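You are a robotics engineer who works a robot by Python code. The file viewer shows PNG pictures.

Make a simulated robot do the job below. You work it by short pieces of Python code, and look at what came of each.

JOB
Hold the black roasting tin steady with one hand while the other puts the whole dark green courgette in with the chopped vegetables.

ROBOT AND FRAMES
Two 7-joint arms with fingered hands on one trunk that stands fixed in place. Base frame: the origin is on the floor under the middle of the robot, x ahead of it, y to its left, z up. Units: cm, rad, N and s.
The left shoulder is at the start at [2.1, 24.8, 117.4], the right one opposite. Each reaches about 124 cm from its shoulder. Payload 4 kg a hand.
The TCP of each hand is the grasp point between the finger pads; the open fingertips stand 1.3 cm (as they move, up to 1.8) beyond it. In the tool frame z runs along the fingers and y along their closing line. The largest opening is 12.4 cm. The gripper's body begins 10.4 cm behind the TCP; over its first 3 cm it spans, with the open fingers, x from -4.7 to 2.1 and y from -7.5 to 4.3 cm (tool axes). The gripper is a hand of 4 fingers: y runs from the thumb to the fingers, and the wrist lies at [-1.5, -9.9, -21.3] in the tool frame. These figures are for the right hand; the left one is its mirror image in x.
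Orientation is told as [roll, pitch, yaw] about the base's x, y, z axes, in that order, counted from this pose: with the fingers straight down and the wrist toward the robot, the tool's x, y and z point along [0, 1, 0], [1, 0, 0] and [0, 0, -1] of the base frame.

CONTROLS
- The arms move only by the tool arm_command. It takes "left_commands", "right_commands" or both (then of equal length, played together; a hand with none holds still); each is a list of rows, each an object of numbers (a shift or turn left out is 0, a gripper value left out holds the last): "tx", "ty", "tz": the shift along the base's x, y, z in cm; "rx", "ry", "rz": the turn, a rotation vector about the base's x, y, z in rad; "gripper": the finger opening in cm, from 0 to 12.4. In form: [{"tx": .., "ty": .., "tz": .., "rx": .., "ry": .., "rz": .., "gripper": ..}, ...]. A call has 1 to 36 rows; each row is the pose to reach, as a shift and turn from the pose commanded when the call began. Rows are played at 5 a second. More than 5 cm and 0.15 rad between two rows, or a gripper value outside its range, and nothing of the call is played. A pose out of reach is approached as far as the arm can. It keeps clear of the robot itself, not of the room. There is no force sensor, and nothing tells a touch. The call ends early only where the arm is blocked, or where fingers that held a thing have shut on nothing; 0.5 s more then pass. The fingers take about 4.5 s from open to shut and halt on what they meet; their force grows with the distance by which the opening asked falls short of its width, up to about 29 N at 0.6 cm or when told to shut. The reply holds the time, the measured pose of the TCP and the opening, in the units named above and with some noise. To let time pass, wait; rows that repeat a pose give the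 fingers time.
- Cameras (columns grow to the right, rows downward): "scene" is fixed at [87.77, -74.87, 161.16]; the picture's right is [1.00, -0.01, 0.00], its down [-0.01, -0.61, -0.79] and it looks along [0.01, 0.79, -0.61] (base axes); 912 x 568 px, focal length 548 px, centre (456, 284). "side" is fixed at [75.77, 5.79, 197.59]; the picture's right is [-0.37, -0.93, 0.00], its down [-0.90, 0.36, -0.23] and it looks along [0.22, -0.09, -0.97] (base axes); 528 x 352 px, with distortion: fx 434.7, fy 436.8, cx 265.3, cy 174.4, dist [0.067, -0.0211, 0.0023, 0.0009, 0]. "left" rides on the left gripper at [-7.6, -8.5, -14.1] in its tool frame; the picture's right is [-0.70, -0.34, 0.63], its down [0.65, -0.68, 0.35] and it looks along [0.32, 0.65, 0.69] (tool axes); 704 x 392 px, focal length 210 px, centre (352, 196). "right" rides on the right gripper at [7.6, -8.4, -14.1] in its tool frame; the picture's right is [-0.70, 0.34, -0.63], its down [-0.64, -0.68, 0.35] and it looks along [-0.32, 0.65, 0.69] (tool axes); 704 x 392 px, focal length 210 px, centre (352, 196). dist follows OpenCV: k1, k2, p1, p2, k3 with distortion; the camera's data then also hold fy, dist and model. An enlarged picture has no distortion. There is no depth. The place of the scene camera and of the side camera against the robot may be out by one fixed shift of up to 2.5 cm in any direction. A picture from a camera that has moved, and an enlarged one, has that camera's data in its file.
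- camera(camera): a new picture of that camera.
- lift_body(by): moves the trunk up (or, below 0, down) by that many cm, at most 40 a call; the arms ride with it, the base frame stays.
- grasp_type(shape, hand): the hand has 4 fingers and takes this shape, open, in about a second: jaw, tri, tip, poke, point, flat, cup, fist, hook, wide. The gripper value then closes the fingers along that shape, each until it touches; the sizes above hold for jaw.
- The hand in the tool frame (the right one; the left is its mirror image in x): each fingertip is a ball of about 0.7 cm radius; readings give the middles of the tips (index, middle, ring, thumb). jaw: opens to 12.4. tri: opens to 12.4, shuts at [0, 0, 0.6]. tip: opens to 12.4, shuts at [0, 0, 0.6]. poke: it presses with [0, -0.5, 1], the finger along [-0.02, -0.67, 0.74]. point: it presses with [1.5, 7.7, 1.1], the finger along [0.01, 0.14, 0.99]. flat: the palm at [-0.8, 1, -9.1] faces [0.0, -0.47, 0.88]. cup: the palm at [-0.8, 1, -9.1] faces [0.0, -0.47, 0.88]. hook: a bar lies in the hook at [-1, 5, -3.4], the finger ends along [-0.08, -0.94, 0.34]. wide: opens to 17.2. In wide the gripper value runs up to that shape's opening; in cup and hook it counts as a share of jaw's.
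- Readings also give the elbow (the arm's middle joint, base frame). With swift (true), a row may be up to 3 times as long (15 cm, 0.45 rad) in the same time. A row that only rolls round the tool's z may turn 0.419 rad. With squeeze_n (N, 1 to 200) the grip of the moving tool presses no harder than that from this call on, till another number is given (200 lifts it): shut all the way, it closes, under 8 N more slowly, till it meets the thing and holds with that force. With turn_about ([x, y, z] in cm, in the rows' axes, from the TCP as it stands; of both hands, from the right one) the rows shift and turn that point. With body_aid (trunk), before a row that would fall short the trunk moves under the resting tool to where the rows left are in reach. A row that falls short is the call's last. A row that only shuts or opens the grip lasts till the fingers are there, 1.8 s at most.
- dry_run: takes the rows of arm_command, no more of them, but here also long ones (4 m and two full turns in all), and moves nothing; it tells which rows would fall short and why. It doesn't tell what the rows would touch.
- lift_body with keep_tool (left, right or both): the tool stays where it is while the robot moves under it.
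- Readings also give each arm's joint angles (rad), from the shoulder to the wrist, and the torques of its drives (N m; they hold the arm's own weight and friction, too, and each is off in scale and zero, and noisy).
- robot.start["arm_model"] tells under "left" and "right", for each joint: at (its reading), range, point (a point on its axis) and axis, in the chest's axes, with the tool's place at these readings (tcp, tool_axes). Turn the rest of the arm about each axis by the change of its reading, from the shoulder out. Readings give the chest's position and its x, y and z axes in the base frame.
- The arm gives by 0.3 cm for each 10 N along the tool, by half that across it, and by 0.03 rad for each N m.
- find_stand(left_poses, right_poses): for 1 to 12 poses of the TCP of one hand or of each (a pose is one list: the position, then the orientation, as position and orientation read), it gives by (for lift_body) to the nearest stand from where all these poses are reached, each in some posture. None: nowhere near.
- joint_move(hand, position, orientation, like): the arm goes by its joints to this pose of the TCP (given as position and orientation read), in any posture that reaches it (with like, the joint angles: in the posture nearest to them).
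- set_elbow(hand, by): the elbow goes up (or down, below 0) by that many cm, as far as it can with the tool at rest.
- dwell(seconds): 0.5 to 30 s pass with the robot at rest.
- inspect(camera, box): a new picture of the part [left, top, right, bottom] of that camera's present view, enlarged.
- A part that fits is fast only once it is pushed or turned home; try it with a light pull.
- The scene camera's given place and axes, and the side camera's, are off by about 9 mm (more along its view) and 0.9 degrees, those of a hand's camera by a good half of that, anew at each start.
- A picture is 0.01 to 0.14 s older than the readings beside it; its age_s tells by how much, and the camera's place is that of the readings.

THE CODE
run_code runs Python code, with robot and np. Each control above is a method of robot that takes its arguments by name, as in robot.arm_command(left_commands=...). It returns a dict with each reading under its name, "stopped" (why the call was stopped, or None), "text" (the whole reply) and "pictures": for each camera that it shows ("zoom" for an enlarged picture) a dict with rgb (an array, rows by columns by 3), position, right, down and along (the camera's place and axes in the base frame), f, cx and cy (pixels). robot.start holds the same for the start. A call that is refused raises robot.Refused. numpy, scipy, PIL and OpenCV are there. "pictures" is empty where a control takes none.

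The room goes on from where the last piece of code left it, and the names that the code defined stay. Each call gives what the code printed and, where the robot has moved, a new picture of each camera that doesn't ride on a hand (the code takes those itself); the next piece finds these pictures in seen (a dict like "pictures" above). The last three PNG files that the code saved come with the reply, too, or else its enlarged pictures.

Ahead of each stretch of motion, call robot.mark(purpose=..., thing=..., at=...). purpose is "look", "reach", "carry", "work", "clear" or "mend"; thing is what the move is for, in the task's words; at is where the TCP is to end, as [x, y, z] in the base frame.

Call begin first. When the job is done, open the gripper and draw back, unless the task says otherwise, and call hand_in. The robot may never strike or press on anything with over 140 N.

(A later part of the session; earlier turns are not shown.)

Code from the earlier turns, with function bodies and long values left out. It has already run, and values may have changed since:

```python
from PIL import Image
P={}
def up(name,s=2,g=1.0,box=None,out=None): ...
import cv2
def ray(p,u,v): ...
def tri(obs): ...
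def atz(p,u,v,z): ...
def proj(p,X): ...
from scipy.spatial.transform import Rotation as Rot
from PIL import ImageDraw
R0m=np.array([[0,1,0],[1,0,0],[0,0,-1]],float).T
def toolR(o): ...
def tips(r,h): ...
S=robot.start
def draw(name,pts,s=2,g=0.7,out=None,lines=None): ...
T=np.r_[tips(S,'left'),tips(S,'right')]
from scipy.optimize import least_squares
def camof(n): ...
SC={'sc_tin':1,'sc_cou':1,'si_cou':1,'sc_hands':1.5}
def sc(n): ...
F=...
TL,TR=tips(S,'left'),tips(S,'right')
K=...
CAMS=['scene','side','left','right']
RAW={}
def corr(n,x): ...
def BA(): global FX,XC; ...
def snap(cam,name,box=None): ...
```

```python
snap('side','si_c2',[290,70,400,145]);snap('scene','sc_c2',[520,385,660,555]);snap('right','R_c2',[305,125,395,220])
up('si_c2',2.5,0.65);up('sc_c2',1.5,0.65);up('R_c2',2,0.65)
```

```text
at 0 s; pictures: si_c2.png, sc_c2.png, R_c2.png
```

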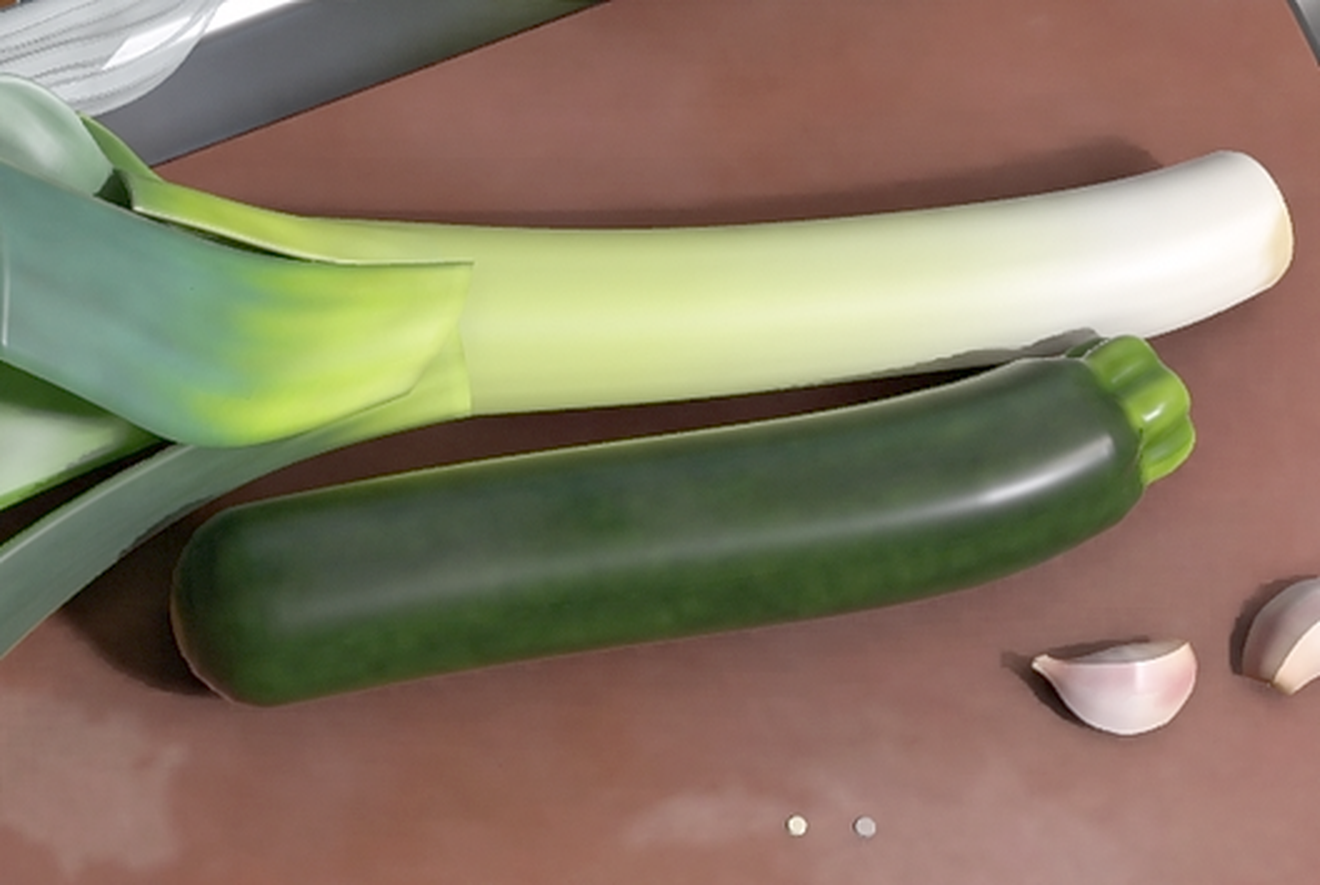

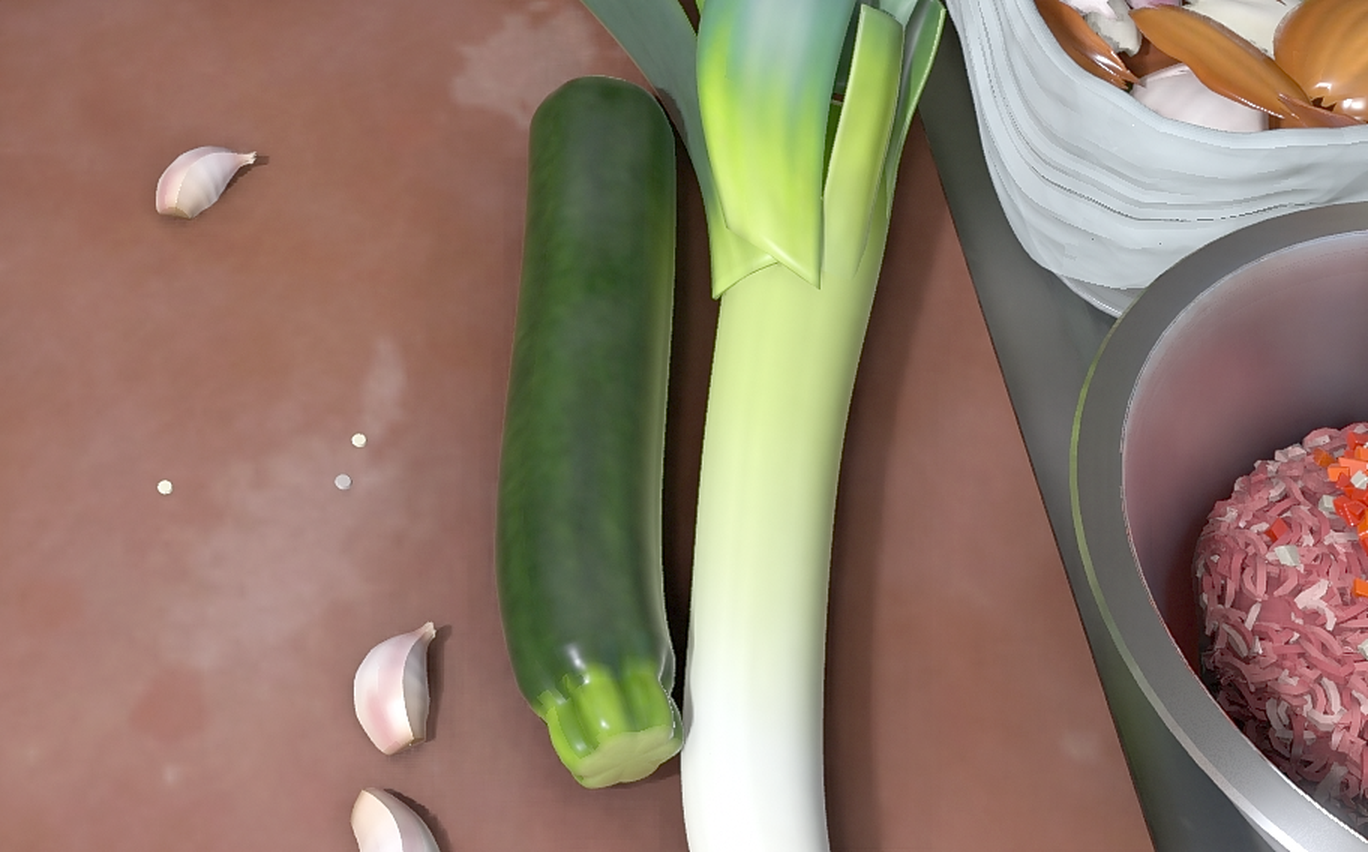

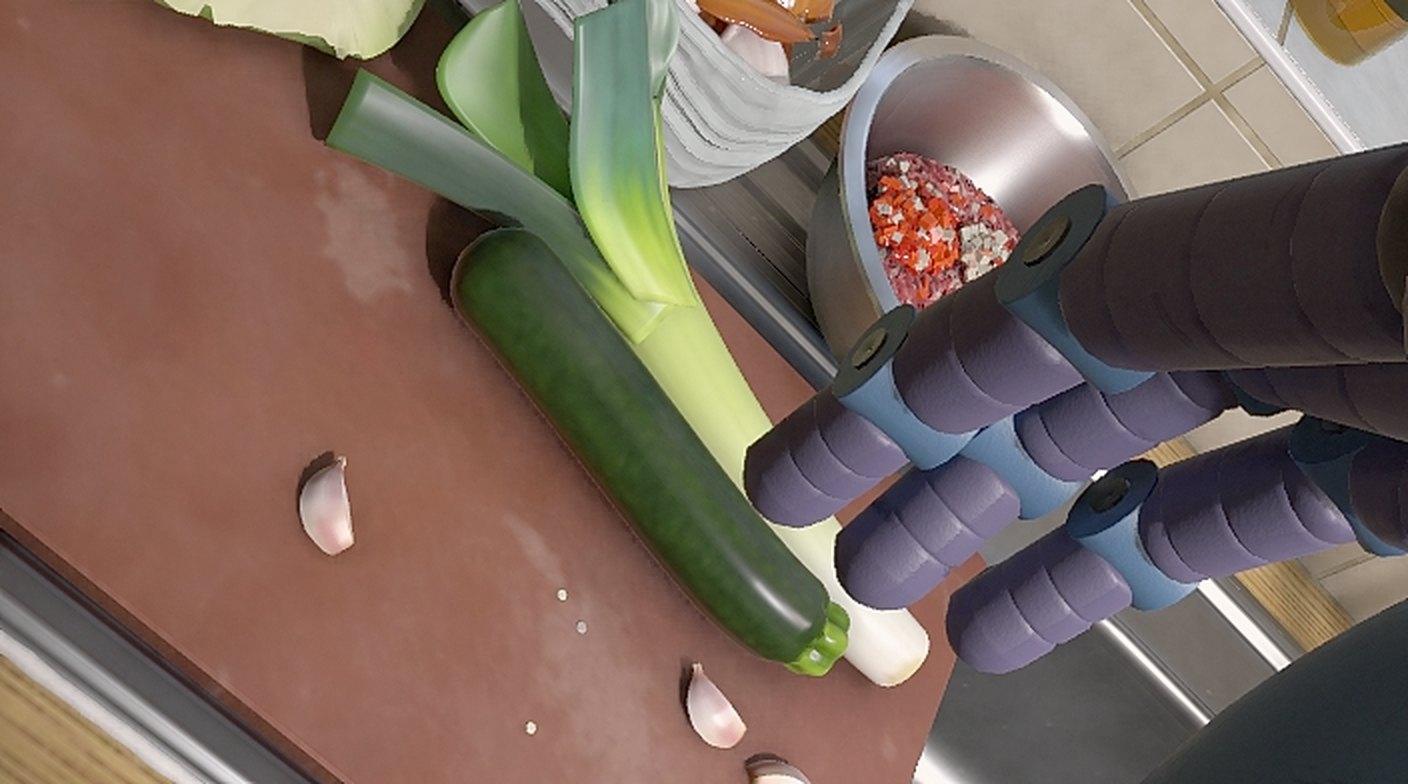

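```python
SC.update(si_c2=2.5,sc_c2=1.5)
def rays(D): return [ray(n,u/sc(n),v/sc(n)) for n in D for u,v in D[n]]
cou=rays({'si_c2':[(260,502),(400,474),(600,445),(800,414),(950,384),(300,702),(450,673),(600,646),(800,618),(950,591),(1080,541)],
'sc_c2':[(529,150),(520,260),(509,380),(498,500),(501,620),(676,160),(674,260),(668,380),(662,500),(665,610)],
'R_c2':[(487,346),(556,435),(625,520),(690,595),(560,260),(638,355),(710,452)]})
leek=rays({'si_c2':[(500,226),(700,227),(900,212),(1100,183),(500,414),(700,398),(850,379),(1200,321)],
'sc_c2':[(717,320),(703,420),(694,540),(688,660),(684,800),(865,320),(845,420),(831,540),(824,660),(825,800)],'R_c2':[(720,340),(765,415)]})
def axis(c,y): 
    t=(y+27)/10;return np.c_[c[0]+c[1]*t+c[2]*t*t+c[3]*t**3,y,c[4]+c[5]*t],c[6]+c[7]*t
def fit(Rs,c0,ys):
    def res(c):
        A,r=axis(c,ys)
        return [ (np.linalg.norm(np.cross(A-o,d),axis=1)-r).min() for o,d in Rs]+[c[3]*.05,c[5]*.05]
    o=least_squares(res,c0);print(o.x.round(2),np.abs(o.fun).max().round(2));return o.x
cc=fit(cou,[106,2,0,0,93.6,0,2.2,0],np.linspace(-40,-14,300));cl=fit(leek,[111,2,0,0,93.4,0,2,0],np.linspace(-44,-16,300))
for y in range(-38,-15,2):
    a,r=axis(cc,np.array([y]));b,s=axis(cl,np.array([y]));print(y,a.round(2),r.round(2),b.round(2),s.round(2),'gap',(b[0,0]-a[0,0]-r-s).round(2))
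print('ends',atz('si_c2',172/2.5,610/2.5,93.6),atz('si_c2',1185/2.5,395/2.5,93.6),atz('sc_c2',630/1.5,760/1.5,93.6))
print('garlic',atz('si_c2',1120/2.5,685/2.5,92.2),atz('si_c2',1035/2.5,660/2.5,92.2))
print('leaf tip',tri([('sc_cou',513,60),('R_c2',575/2,18/2),('si_cou',124,137)]), tri([('sc_cou',420,118),('R_c2',327/2,144/2),('si_cou',103,230)]))
# tin rim
rim=rays({'si_tin':[(252,235),(275,160),(340,105),(460,60),(520,52),(600,90),(640,165),(690,290),(733,420),(720,500),(660,558),(520,615),(460,624),(380,585),(335,505),(290,380)],
'sc_tin':[(250,179),(400,178),(520,179),(590,200),(630,240),(651,310),(620,352),(540,366),(400,366),(260,365),(180,346),(152,300),(155,240),(185,200)],
'L_tin':[(298,280),(340,188),(440,97),(560,50),(660,90),(800,175),(920,260),(960,345),(930,440),(830,515),(700,598),(610,620),(490,580),(420,495),(350,395)]})
def rr(c,X):
    q=X[:2]-c[:2];a=c[5];q=np.abs([q[0]*np.cos(a)+q[1]*np.sin(a),-q[0]*np.sin(a)+q[1]*np.cos(a)])-c[3:5]+c[6]
    return np.linalg.norm(np.maximum(q,0))+min(max(q),0)-c[6]
o=least_squares(lambda c:[rr(c,o+d*(c[2]-o[2])/d[2]) for o,d in rim],[100,19.5,101,17,13,0,7]);ct=o.x;print('tin',ct.round(2),np.abs(o.fun).max())
print('pot knob',tri([('sc_tin',320,70),('L_tin',250/2,572/2)]),'pot handle end',tri([('sc_tin',62,48),('L0',792/2,745/2)]),'pan handle end',tri([('sc_tin',368,54),('si_lh',83/2,228/2)]))
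snap('scene','sc_h',[395,205,455,275]);snap('side','si_h',[160,255,240,305]);snap('left','L_h',[480,215,560,270])
up('sc_h',1.5,.55);up('si_h',2,.55);up('L_h',2,.55);SC['sc_h']=1.5
```

```text
[ 1.061e+02  2.540e+00  2.300e-01 -8.500e-01  9.377e+01 -9.000e-02
  2.150e+00  5.000e-02] 0.14
[1.1165e+02 3.7600e+00 1.0100e+00 1.9000e-01 9.3480e+01 4.0000e-02
 1.9100e+00 2.2000e-01] 0.13
-38 [[104.72 -38.    93.86]] [2.1] [[108.49 -38.    93.44]] [1.67] gap [0.]
-36 [[104.63 -36.    93.85]] [2.11] [[108.95 -36.    93.44]] [1.71] gap [0.51]
-34 [[104.73 -34.    93.83]] [2.12] [[109.45 -34.    93.45]] [1.76] gap [0.85]
-32 [[105.   -32.    93.81]] [2.13] [[110.   -32.    93.46]] [1.8] gap [1.08]
-30 [[105.39 -30.    93.79]] [2.14] [[110.61 -30.    93.47]] [1.84] gap [1.24]
-28 [[105.85 -28.    93.77]] [2.15] [[111.29 -28.    93.48]] [1.89] gap [1.39]
-26 [[106.36 -26.    93.76]] [2.16] [[112.04 -26.    93.49]] [1.93] gap [1.59]
-24 [[106.86 -24.    93.74]] [2.17] [[112.88 -24.    93.49]] [1.98] gap [1.86]
-22 [[107.33 -22.    93.72]] [2.18] [[113.81 -22.    93.5 ]] [2.02] gap [2.28]
-20 [[107.7 -20.   93.7]] [2.19] [[114.84 -20.    93.51]] [2.07] gap [2.88]
-18 [[107.95 -18.    93.68]] [2.2] [[115.99 -18.    93.52]] [2.11] gap [3.73]
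-16 [[108.04 -16.    93.67]] [2.21] [[117.26 -16.    93.53]] [2.16] gap [4.86]
ends [108.55 -17.23  93.6 ] [104.8  -39.23  93.6 ] [105.19 -38.58  93.6 ]
garlic [ 99.74 -35.64  92.2 ] [100.93 -34.21  92.2 ]
leaf tip (array([112.3 , -14.24, 101.58]), [0.04, 0.04, 0.01]) (array([107.96, -10.79,  92.5 ]), [0.01, 0.01, 0.01])
tin [100.46  19.47 100.21  17.42  12.42   0.     8.63] 0.27131406865269625
pot knob (array([ 95.76,  41.94, 104.5 ]), [0.04, 0.04]) pot handle end (array([ 73.89,  50.02, 102.69]), [0.0, 0.0]) pan handle end (array([100.78,  54.63, 100.  ]), [0.04, 0.04])
at 0 s; pictures: sc_h.png, si_h.png, L_h.png
```

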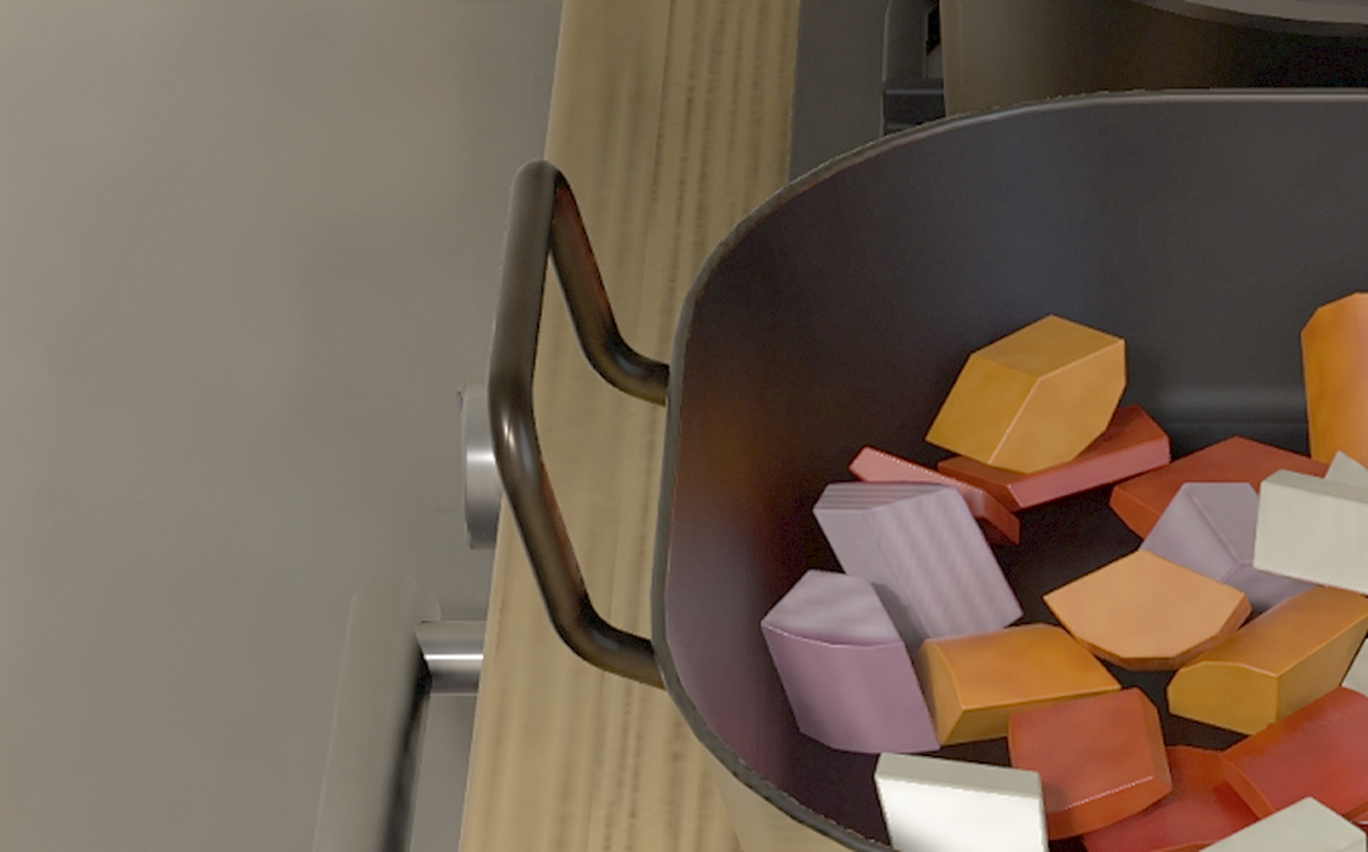

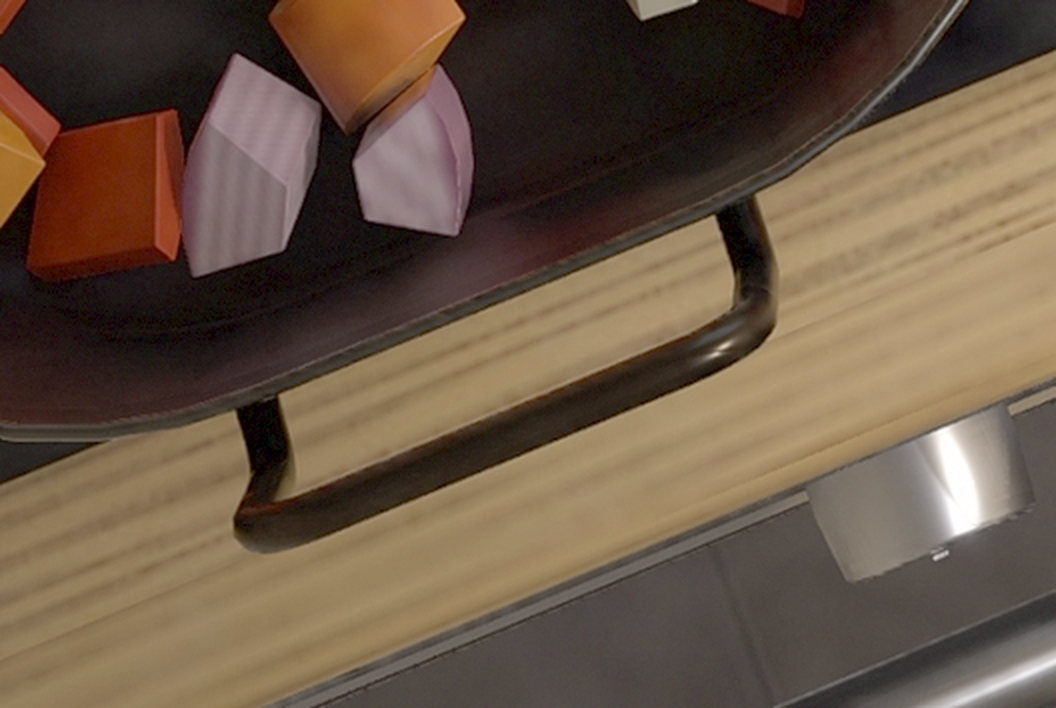

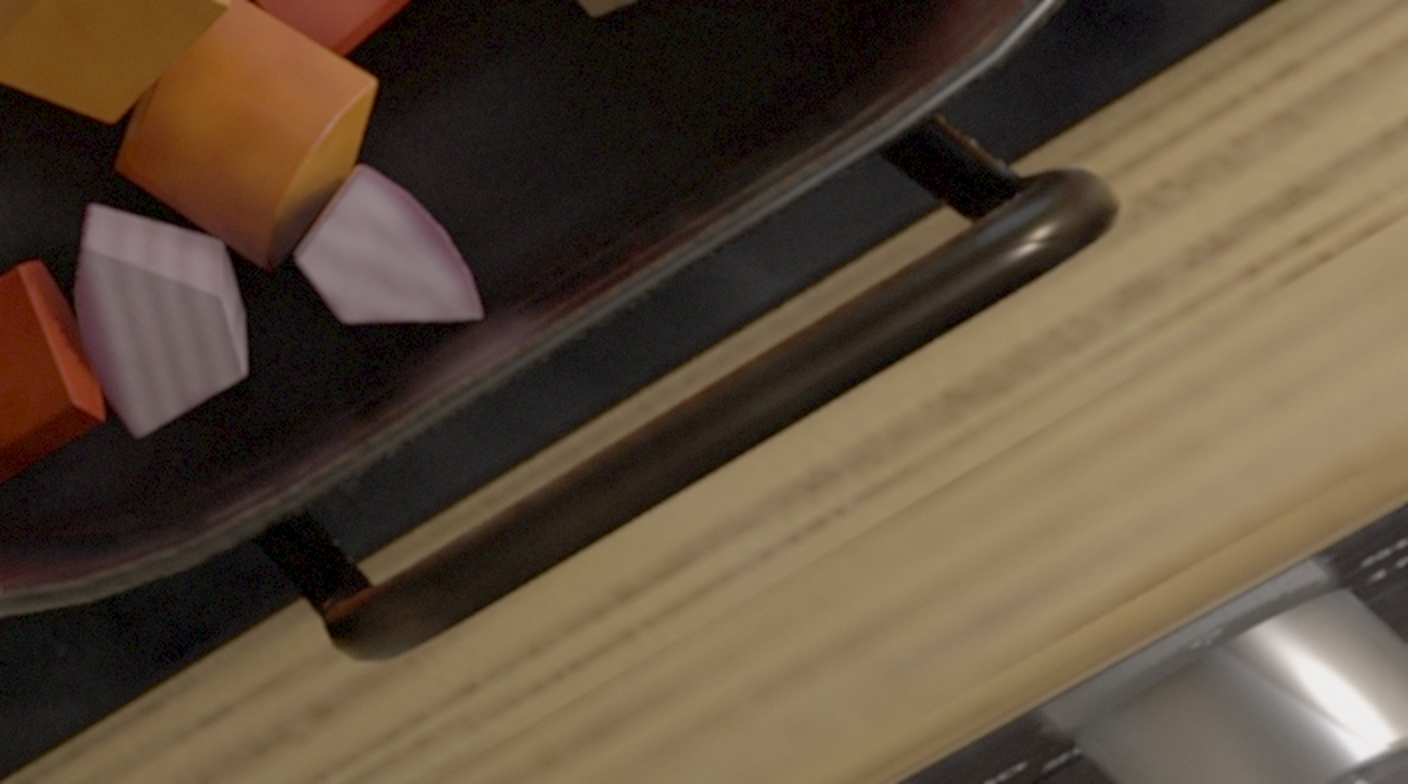

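```python
bar=rays({'sc_h':[(508,220),(499,300),(491,380),(550,230),(542,300),(534,380)],'si_h':[(380,461),(500,413),(620,365),(380,514),(500,465),(620,416)],
'L_h':[(480,522),(700,396),(900,270),(500,588),(700,470),(900,354)],'R_tin':[(290,216),(400,300),(260,232),(380,325)]})
def resb(c):
    a=np.array([c[0],19.5,c[1]]);e=np.array([c[3],1,0])
    return [abs((a-o)@np.cross(e,d))/np.linalg.norm(np.cross(e,d))-c[2] for o,d in bar]
o=least_squares(resb,[80.9,103.4,.38,0]);cb=o.x;print('bar',cb.round(2),o.fun.round(2))
from scipy.spatial.transform import Slerp
from scipy.interpolate import PchipInterpolator
CMD={h:[np.array(S[h+'_position'],float),Rot.from_euler('xyz',[0,0,0]),12.4] for h in('left','right')}
def E(*o): return Rot.from_euler('xyz',o)
def zax(R): return R.apply([0,0,-1])
def torows(h,poses):
    p0,R0,_=CMD[h];out=[]
    for p,R,g in poses:
        t=np.asarray(p)-p0;w=(R*R0.inv()).as_rotvec()
        d=dict(tx=float(t[0]),ty=float(t[1]),tz=float(t[2]),rx=float(w[0]),ry=float(w[1]),rz=float(w[2]))
        if g is not None:d['gripper']=float(g)
        out.append(d)
    return out
RL=E(0,-0.3,0);GL=np.array([cb[0],18.9,cb[1]])-0.4*zax(RL)
RR=E(0,-0.3,-0.245);cen=axis(cc,np.array([-26.0]))[0][0];GR=cen+0.0*zax(RR)
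print(GL,GR)
print(robot.dry_run(left_commands=torows('left',[(GL-6*zax(RL),RL,4),(GL,RL,4)]))['text'])
for yaw in (1.0,1.3,1.57):
    RP=E(0,-0.2,yaw)
    print(yaw,robot.dry_run(right_commands=torows('right',[(GR-8*zax(RR),RR,6),(GR,RR,6),(GR+[-3,0,14],RR,6),([100,19,109],RP,6),([100,19,98],RP,6)]))['text'])
```

```text
bar [ 80.86 103.48   0.37   0.  ] [ 0.02 -0.01 -0.05 -0.04 -0.03  0.   -0.01 -0.03 -0.05  0.03  0.04  0.05
  0.02 -0.03  0.02 -0.12 -0.11 -0.09  0.04  0.1   0.13  0.12]
[ 80.74563151  18.9        103.86197699] [106.360054  -26.         93.7567254]
every row is in reach
left fingertips at the last pose, as now bent (base frame): [[87.3, 18.1, 105.6], [87.3, 19.8, 105.6], [87.2, 21.5, 106.1], [74.0, 18.9, 101.9]]
1.0 right hand would fall short: row 4, 5 (row 4: joint 7 at its end (1 is at the shoulder); short by 12.1 cm and 0.332 rad; another posture of the arm reaches the last pose; with body_aid the robot looks for a place from which the rows are in reach)
right fingertips at the last pose, as now bent (base frame): [[103.0, 25.2, 99.1], [104.4, 24.3, 99.1], [105.8, 23.4, 99.6], [96.3, 13.3, 96.7]]
1.3 right hand would fall short: row 4, 5 (row 4: joint 7 at its end (1 is at the shoulder); short by 19.7 cm and 0.663 rad; another posture of the arm reaches the last pose; with body_aid the robot looks for a place from which the rows are in reach)
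right fingertips at the last pose, as now bent (base frame): [[101.0, 25.8, 99.1], [102.7, 25.4, 99.1], [104.3, 24.9, 99.6], [98.1, 12.5, 96.7]]
1.57 right hand would fall short: row 4, 5 (row 4: joint 7 at its end (1 is at the shoulder); short by 24.2 cm and 0.977 rad; no clear posture reaches the last pose from here; with body_aid the robot looks for a place from which the rows are in reach)
right fingertips at the last pose, as now bent (base frame): [[99.2, 25.9, 99.1], [100.9, 25.9, 99.1], [102.6, 25.9, 99.6], [99.9, 12.3, 96.7]]
at 0 s; pictures: scene, side
```

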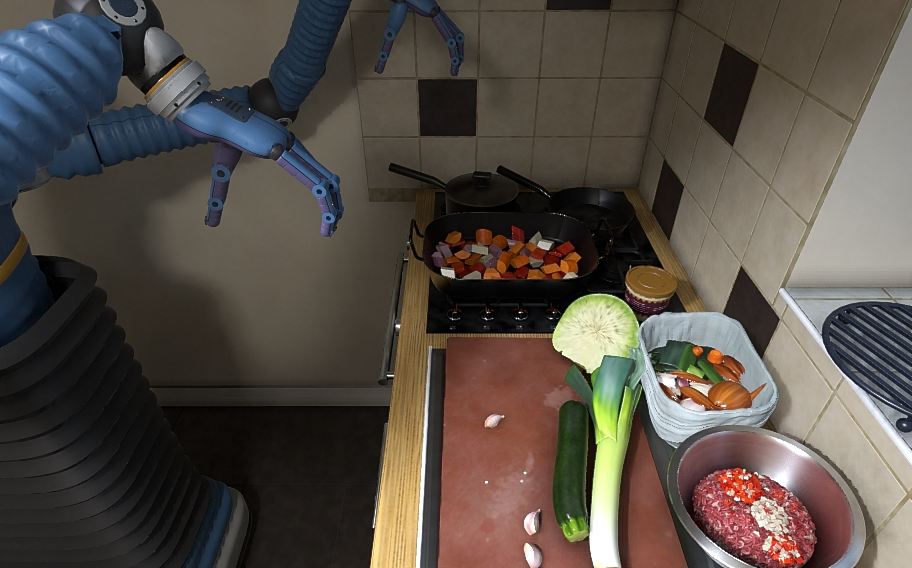

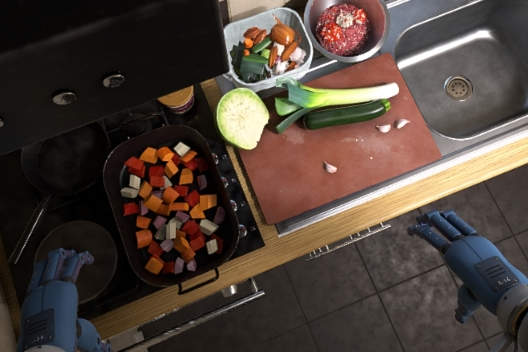

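```python
AM=S['arm_model'];CH=[np.array(S['chest position']),np.array(S['chest axes']).T]
def fk(h,q,ch=None):
    ch=ch or CH;m=AM[h];R=np.eye(3);t=np.zeros(3);pts=[]
    for i in range(7):
        a=np.array(m['axis'][i]);p=np.array(m['point'][i]);pts.append(R@p+t)
        Ri=Rot.from_rotvec(a/np.linalg.norm(a)*(q[i]-m['at'][i])).as_matrix();t=t+R@(p-Ri@p);R=R@Ri
    return ch[0]+ch[1]@(R@np.array(m['tcp'])+t),ch[1]@R@np.array(m['tool_axes']).T,ch[0]+np.array(pts)@ch[1].T
print(fk('right',S['right_joint angles']))
def ik(h,p,R,q0,elz=None,lim=False,ch=None):
    Rt=R.as_matrix()@R0m;q0=np.array(q0)
    def res(q):
        a,B,pts=fk(h,q,ch);r=np.r_[(a-p),30*Rot.from_matrix(B@Rt.T).as_rotvec(),0.03*(q-q0)]
        return r if elz is None else np.r_[r,0.1*(pts[3][2]-elz)]
    rg=np.array(AM[h]['range'])
    o=least_squares(res,np.clip(q0,rg[:,0]+1e-3,rg[:,1]-1e-3),bounds=(rg[:,0],rg[:,1])) if lim else least_squares(res,q0)
    return o.x,np.linalg.norm(o.fun[:6]),fk(h,o.x,ch)[2]
np.set_printoptions(suppress=True,precision=2,linewidth=160)
q=S['right_joint angles']
for s in np.linspace(0,1,6):
    q,e,pts=ik('right',CMD['right'][0]*(1-s)+GR*s,E(0,-.3*s,-.245*s),q);print(q,round(e,2),pts[3])
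qg=q
for pitch in (0.1,-0.15,-0.3,-0.6):
  for yaw in (0.6,0.9,1.2):
    for elz in (110,120,130):
        q,e,pts=ik('right',[100,18,99],E(0,pitch,yaw),qg,elz);print(pitch,yaw,elz,q,round(e,2),pts[3],pts[5])
```

```text
(array([ 67.22258009, -18.78677342, 128.55075594]), array([[-1.24603761e-04,  9.99955541e-01,  3.91477867e-03],
       [ 9.99999995e-01,  1.07561939e-04, -3.42662639e-04],
       [-3.43507200e-04,  3.91472142e-03, -9.99955477e-01]]), array([[  2.071526  , -16.290686  , 117.384013  ],
       [  2.06981979, -24.820686  , 117.38316001],
       [ 12.03256496, -36.18873213, 121.21455795],
       [ 37.43918154, -60.28920908, 131.82048487],
       [ 45.74914807, -48.65852857, 138.52043783],
       [ 57.22880726, -20.27677961, 149.82626036],
       [ 60.55696961, -20.27638827, 145.45270509]]))
[ 1.98  0.81 -1.37  1.89 -1.76  1.63 -2.09] 0.0 [ 37.69 -60.15 131.55]
[ 1.89  0.81 -1.43  1.83 -1.92  1.5  -2.09] 0.0 [ 39.18 -59.83 128.11]
[ 1.8   0.77 -1.49  1.72 -2.08  1.37 -2.07] 0.0 [ 41.07 -58.6  124.83]
[ 1.72  0.72 -1.53  1.57 -2.21  1.24 -2.05] 0.0 [ 43.38 -56.34 121.57]
[ 1.64  0.64 -1.57  1.38 -2.33  1.1  -2.02] 0.0 [ 46.05 -52.8  118.18]
[ 1.57  0.52 -1.59  1.11 -2.43  0.95 -1.99] 0.0 [ 48.98 -47.39 114.56]
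0.1 0.6 110 [ 1.46 -0.38 -0.07  0.4  -3.01  1.28 -3.36] 0.16 [ 50.29  -5.47 113.12] [ 94.28  12.33 121.15]
0.1 0.6 120 [ 1.68 -0.21 -1.66  0.36 -1.43  1.04 -3.18] 0.0 [ 52.11 -10.43 119.98] [ 94.46  12.4  121.2 ]
0.1 0.6 130 [ 1.87 -0.37 -3.03  0.4   0.13  0.86 -3.42] 0.2 [ 49.83  -5.69 125.79] [ 94.23  12.32 121.19]
0.1 0.9 110 [ 1.53 -0.36 -0.04  0.26 -2.85  1.26 -3.7 ] 0.68 [ 50.8   -6.33 116.35] [ 95.56  10.73 121.06]
0.1 0.9 120 [ 1.66 -0.29 -1.51  0.15 -1.36  1.12 -3.66] 0.54 [ 50.76  -6.29 119.33] [ 95.72  10.79 121.12]
0.1 0.9 130 [ 1.81 -0.36 -3.06  0.28  0.3   0.99 -3.78] 0.71 [ 50.57  -6.44 122.58] [ 95.52  10.72 121.13]
0.1 1.2 110 [ 1.56 -0.34 -0.08  0.2  -2.68  1.3  -4.01] 2.0 [ 51.08  -7.07 117.97] [ 96.2    9.43 120.92]
0.1 1.2 120 [ 1.68 -0.28 -1.82  0.15 -0.9   1.17 -4.  ] 1.98 [ 51.04  -7.04 119.26] [ 96.23   9.44 120.97]
0.1 1.2 130 [ 1.77 -0.34 -3.03  0.2   0.38  1.12 -4.1 ] 2.01 [ 50.98  -7.1  120.72] [ 96.18   9.44 121.02]
-0.15 0.6 110 [ 1.45 -0.02 -1.1   0.83 -2.16  1.   -2.96] 0.0 [ 53.5  -20.59 110.  ] [ 90.13   9.44 118.59]
-0.15 0.6 120 [ 1.68  0.02 -1.68  0.83 -1.67  0.76 -2.85] 0.0 [ 54.08 -22.43 120.  ] [ 90.13   9.44 118.59]
-0.15 0.6 130 [ 1.92 -0.08 -2.3   0.83 -0.94  0.49 -2.97] 0.0 [ 52.18 -17.9  129.97] [ 90.13   9.44 118.59]
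-0.15 0.9 110 [ 1.44 -0.06 -0.98  0.7  -1.94  1.02 -3.44] 0.0 [ 53.32 -18.8  110.  ] [ 93.1   6.9 118.6]
-0.15 0.9 120 [ 1.68 -0.   -1.7   0.7  -1.22  0.76 -3.44] 0.0 [ 54.   -21.14 119.99] [ 93.1   6.9 118.6]
-0.15 0.9 130 [ 1.93 -0.15 -2.54  0.7  -0.04  0.57 -3.85] 0.0 [ 51.67 -14.84 129.92] [ 93.1    6.91 118.6 ]
-0.15 1.2 110 [ 1.42 -0.3  -0.09  0.43 -2.5   1.29 -4.04] 0.04 [ 51.41  -9.29 110.97] [ 96.63   5.35 118.59]
-0.15 1.2 120 [ 1.69 -0.11 -1.84  0.42 -0.7   0.94 -4.03] 0.0 [ 53.27 -15.38 119.96] [ 96.68   5.36 118.6 ]
-0.15 1.2 130 [ 1.86 -0.3  -3.05  0.45  0.74  0.93 -4.37] 0.18 [ 51.14  -9.28 125.62] [ 96.47   5.31 118.6 ]
-0.3 0.6 110 [ 1.46  0.08 -1.25  0.98 -2.16  0.82 -2.81] 0.0 [ 53.67 -25.43 110.  ] [ 87.83   7.87 116.43]
-0.3 0.6 120 [ 1.68  0.1  -1.72  0.98 -1.83  0.59 -2.65] 0.0 [ 54.11 -26.3  120.  ] [ 87.83   7.86 116.43]
-0.3 0.6 130 [ 1.91  0.   -2.23  0.98 -1.36  0.33 -2.64] 0.0 [ 52.57 -21.97 129.98] [ 87.83   7.86 116.43]
-0.3 0.9 110 [ 1.46  0.06 -1.19  0.85 -1.76  0.8  -3.37] 0.0 [ 53.67 -24.51 110.  ] [ 91.37   4.72 116.43]
-0.3 0.9 120 [ 1.69  0.08 -1.75  0.85 -1.19  0.55 -3.41] 0.0 [ 54.13 -25.56 119.99] [ 91.37   4.72 116.43]
-0.3 0.9 130 [ 1.92 -0.04 -2.37  0.85 -0.13  0.37 -3.92] 0.0 [ 52.45 -20.18 129.94] [ 91.37   4.73 116.44]
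-0.3 1.2 110 [ 1.44 -0.05 -0.96  0.61 -1.57  1.01 -3.93] 0.0 [ 53.37 -19.27 110.  ] [ 95.68   2.77 116.44]
-0.3 1.2 120 [ 1.69 -0.   -1.83  0.61 -0.59  0.77 -4.1 ] 0.0 [ 54.   -21.05 119.97] [ 95.68   2.77 116.44]
-0.3 1.2 130 [ 1.92 -0.27 -3.03  0.61  0.99  0.84 -4.6 ] 0.04 [ 51.03 -10.75 128.47] [ 95.63   2.76 116.45]
-0.6 0.6 110 [ 1.47  0.2  -1.44  1.16 -2.49  0.5  -2.34] 0.0 [ 53.24 -31.52 110.  ] [ 84.16   5.35 110.99]
-0.6 0.6 120 [ 1.69  0.18 -1.83  1.16 -2.58  0.36 -1.87] 0.0 [ 53.78 -30.88 120.  ] [ 84.16   5.35 111.  ]
-0.6 0.6 130 [ 1.91  0.07 -2.26  1.16 -3.    0.26 -1.03] 0.0 [ 52.65 -25.68 129.98] [ 84.16   5.35 111.  ]
-0.6 0.9 110 [ 1.47  0.2  -1.41  1.03 -1.56  0.37 -3.36] 0.0 [ 53.25 -31.41 110.  ] [ 88.6    1.24 111.  ]
-0.6 0.9 120 [ 1.69  0.18 -1.86  1.03 -0.81  0.14 -3.72] 0.0 [ 53.79 -30.77 119.96] [ 88.6    1.24 111.  ]
-0.6 0.9 130 [ 1.92  0.04 -2.39  1.03 -1.87 -0.24 -2.19] 0.0 [ 52.65 -24.52 129.98] [ 88.61   1.24 111.  ]
-0.6 1.2 110 [ 1.46  0.12 -1.33  0.79 -0.88  0.66 -4.18] 0.0 [ 53.6  -27.43 109.98] [ 94.06  -1.38 111.  ]
-0.6 1.2 120 [ 1.7   0.1  -1.96  0.79 -3.08 -0.55 -1.45] 0.0 [ 54.1  -26.64 120.01] [ 94.07  -1.38 111.  ]
-0.6 1.2 130 [ 1.94 -0.21 -3.    0.79 -1.68 -0.85 -1.93] 0.0 [ 51.41 -13.43 129.76] [ 94.07  -1.38 111.  ]
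at 0 s; pictures: none, as the robot has not moved
```

```python
snap('side','si_v1',[112,135,232,215]);snap('side','si_v2',[117,200,237,280]);snap('scene','sc_v',[420,205,600,300]);snap('left','L_v',[395,125,545,255]);snap('right','R_v',[75,0,270,115])
def ortho(n,z,x0=83,x1=118,y0=7,y1=32,k=30):
    X,Y=np.meshgrid(np.arange(x0,x1,1/k),np.arange(y1,y0,-1/k));uv=proj(n,np.stack([X,Y,np.full_like(X,z)],-1)).astype(np.float32)-0.5
    return cv2.remap(np.asarray(P[n]['rgb']).astype(np.uint8),uv[...,0],uv[...,1],cv2.INTER_CUBIC)
def grid(a,name,k=30):
    im=Image.fromarray((255*(a/255)**.65).astype(np.uint8));d=ImageDraw.Draw(im)
    for x in range(85,118,5): d.line([((x-83)*k,0),((x-83)*k,12)],fill='cyan');d.text(((x-83)*k+3,2),str(x),fill='cyan')
    for y in range(10,32,5): d.line([(0,(32-y)*k),(12,(32-y)*k)],fill='cyan');d.text((2,(32-y)*k+2),str(y),fill='cyan')
    im.save(name+'.png')
a=ortho('si_v1',96);b=ortho('si_v2',96);m=cv2.erode((a.sum(2)>0).astype(np.uint8),np.ones((7,7)))[...,None]>0
grid(np.where(m,a,b),'o_side');grid(ortho('L_v',96),'o_left');grid(ortho('sc_v',96),'o_scene')
```

```text
at 0 s; pictures: o_side.png, o_left.png, o_scene.png
```

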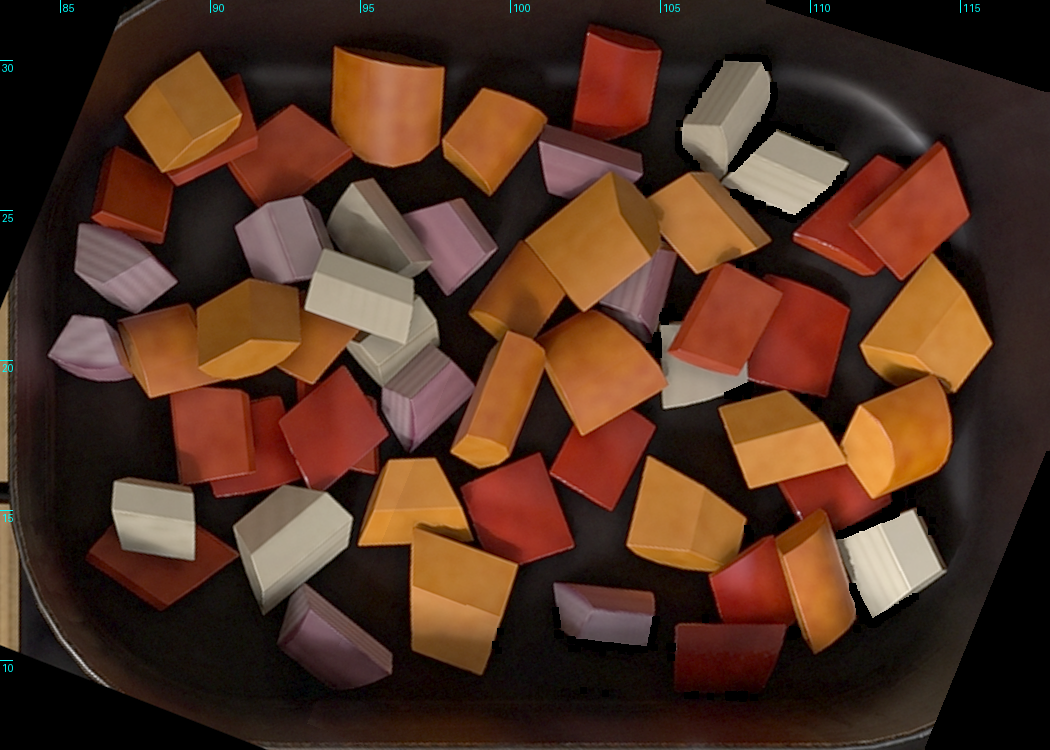

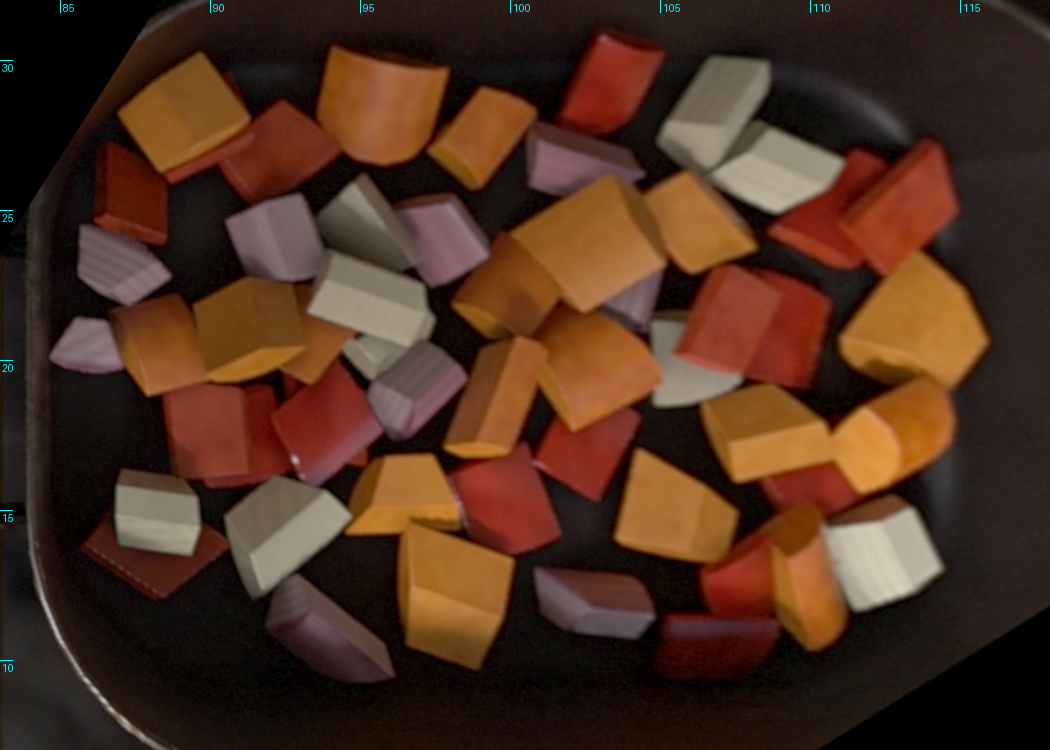

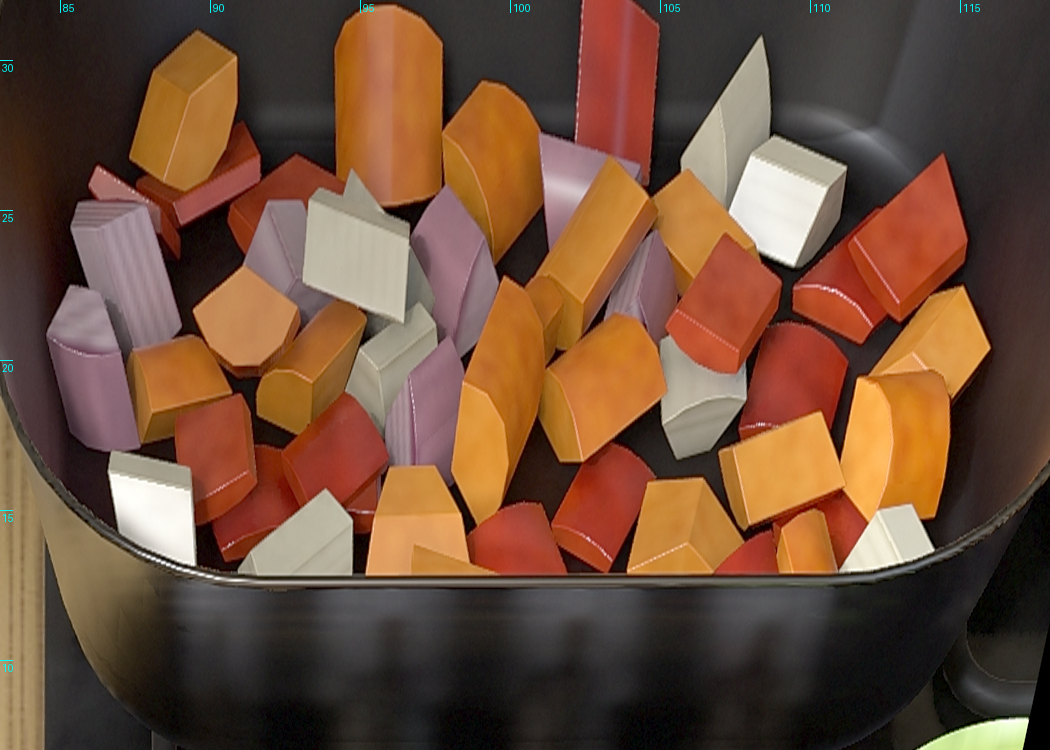

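```python
pre=[(GR-8*zax(RR),RR,6),(GR,RR,6),(GR+[-3,0,12],RR,6)]
def dr(ps): return robot.dry_run(right_commands=torows('right',pre+ps))['text'].split('\n')[0][:150]
for p in ([99,21],[103,21]):
  for pitch in (-0.3,-0.45):
    for yaw in (0.6,0.7,0.8):
        RP=E(0,pitch,yaw);print('A',p,pitch,yaw,dr([(p+[107],RP,6),(p+[98.5],RP,6)]))
for pm in (-0.7,-0.9):
  for pitch in (-0.35,-0.5):
    for yaw in (1.2,1.4):
        RP=E(0,pitch,yaw);print('B',pm,pitch,yaw,dr([([99,2,106],E(0,pm,0.5),6),([98.5,12,105],E(0,pm,1.1),6),([98.5,16,103],RP,6),([98.5,16,98],RP,6)]))
```

```text
A [99, 21] -0.3 0.6 every row is in reach
A [99, 21] -0.3 0.7 every row is in reach
A [99, 21] -0.3 0.8 right hand would fall short: row 4, 5 (row 4: joint 7 at its end (1 is at the shoulder); short by 1.8 cm and 0.035 rad; another posture of the arm rea
A [99, 21] -0.45 0.6 every row is in reach
A [99, 21] -0.45 0.7 every row is in reach
A [99, 21] -0.45 0.8 every row is in reach
A [103, 21] -0.3 0.6 every row is in reach
A [103, 21] -0.3 0.7 right hand would fall short: row 4, 5 (row 4: joint 7 at its end (1 is at the shoulder); short by 1.6 cm and 0.035 rad; another posture of the arm rea
A [103, 21] -0.3 0.8 right hand would fall short: row 4, 5 (row 4: joint 7 at its end (1 is at the shoulder); short by 5.9 cm and 0.14 rad; another posture of the arm reac
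A [103, 21] -0.45 0.6 every row is in reach
A [103, 21] -0.45 0.7 every row is in reach
A [103, 21] -0.45 0.8 right hand would fall short: row 4, 5 (row 4: joint 7 at its end (1 is at the shoulder); short by 3.3 cm and 0.07 rad; another posture of the arm reac
B -0.7 -0.35 1.2 every row is in reach
B -0.7 -0.35 1.4 every row is in reach
B -0.7 -0.5 1.2 every row is in reach
B -0.7 -0.5 1.4 every row is in reach
B -0.9 -0.35 1.2 every row is in reach
B -0.9 -0.35 1.4 every row is in reach
B -0.9 -0.5 1.2 every row is in reach
B -0.9 -0.5 1.4 every row is in reach
at 0 s; pictures: scene, side
```

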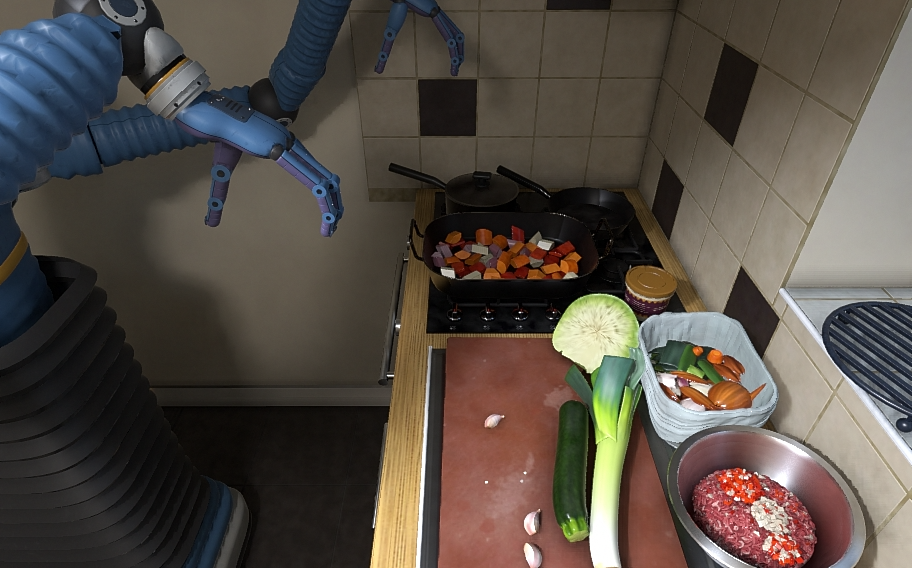

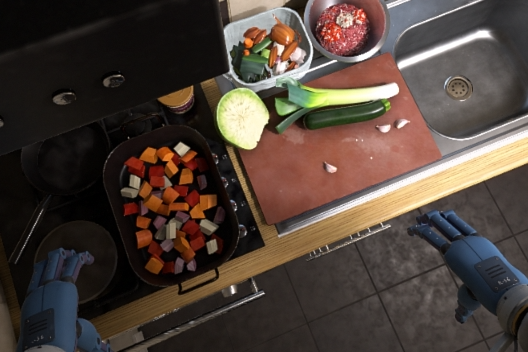

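```python
snap('scene','sc0');snap('side','si0')
print('wall foot',atz('sc0',300,406,0),atz('sc0',170,406,0),'counter/wall',atz('sc_tin',136,110,90.2),atz('sc_tin',760,109,90.2))
for z in (150,155,160,165): print('hood',z,atz('si0',228,72,z),atz('si0',0,157,z))
print('hood back corner',ray('L0',60,75))
for pitch,yaw in ((0,0),(-.15,0),(-.3,0)):
    q=S['left_joint angles']
    for s in np.linspace(0,1,6):
        q,e,pts=ik('left',CMD['left'][0]*(1-s)+GL*s,E(0,pitch*s,yaw*s),q)
    print(pitch,q,round(e,2),pts[3],pts[5])
```

```text
wall foot [31.31 62.39  0.  ] [-17.5   62.39   0.  ] counter/wall [79.06 62.85 90.2 ] [140.19  63.16  90.2 ]
hood 150 [100.3    1.21 150.  ] [100.17  28.07 150.  ]
hood 155 [ 97.81   1.73 155.  ] [ 97.7   25.73 155.  ]
hood 160 [ 95.33   2.24 160.  ] [ 95.22  23.38 160.  ]
hood 165 [ 92.84   2.75 165.  ] [ 92.75  21.04 165.  ]
hood back corner (array([ 73.76,  22.58, 145.64]), array([0.84, 0.51, 0.21]))
0 [ 1.19  0.59 -0.79  1.76  0.76 -1.69  0.76] 0.0 [ 43.54  51.77 100.92] [ 70.83  20.4  125.18]
-0.15 [ 1.15  0.63 -0.79  1.85  0.65 -1.59  0.8 ] 0.0 [41.95 53.3  99.61] [ 67.76  20.4  123.46]
-0.3 [ 1.1   0.66 -0.79  1.93  0.52 -1.5   0.84] 0.0 [40.27 54.62 98.15] [ 64.97  20.4  121.3 ]
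at 0 s; pictures: none, as the robot has not moved
```

```python
r=robot.dry_run(left_commands=torows('left',[(GL-6*zax(RL),RL,4),(GL,RL,4)]));print({k:v for k,v in r.items() if k!='pictures'})
snap('scene','sc_el',[0,0,400,250]);pts=fk('left',S['left_joint angles'])[2]
draw('sc_el',list(pts)+[pts[3]+[5,0,0],pts[3]+[7,0,0]],1.5,.6,lines=[pts[1:6]])
```

```text
{'stopped': None, 'text': 'every row is in reach\nleft fingertips at the last pose, as now bent (base frame): [[87.3, 18.1, 105.6], [87.3, 19.8, 105.6], [87.2, 21.5, 106.1], [74.0, 18.9, 101.9]]', 'every row is in reach': '', 'left fingertips at the last pose, as now bent (base frame)': [[87.3, 18.1, 105.6], [87.3, 19.8, 105.6], [87.2, 21.5, 106.1], [74.0, 18.9, 101.9]]}
at 0 s; pictures: scene, side, sc_el.png
```

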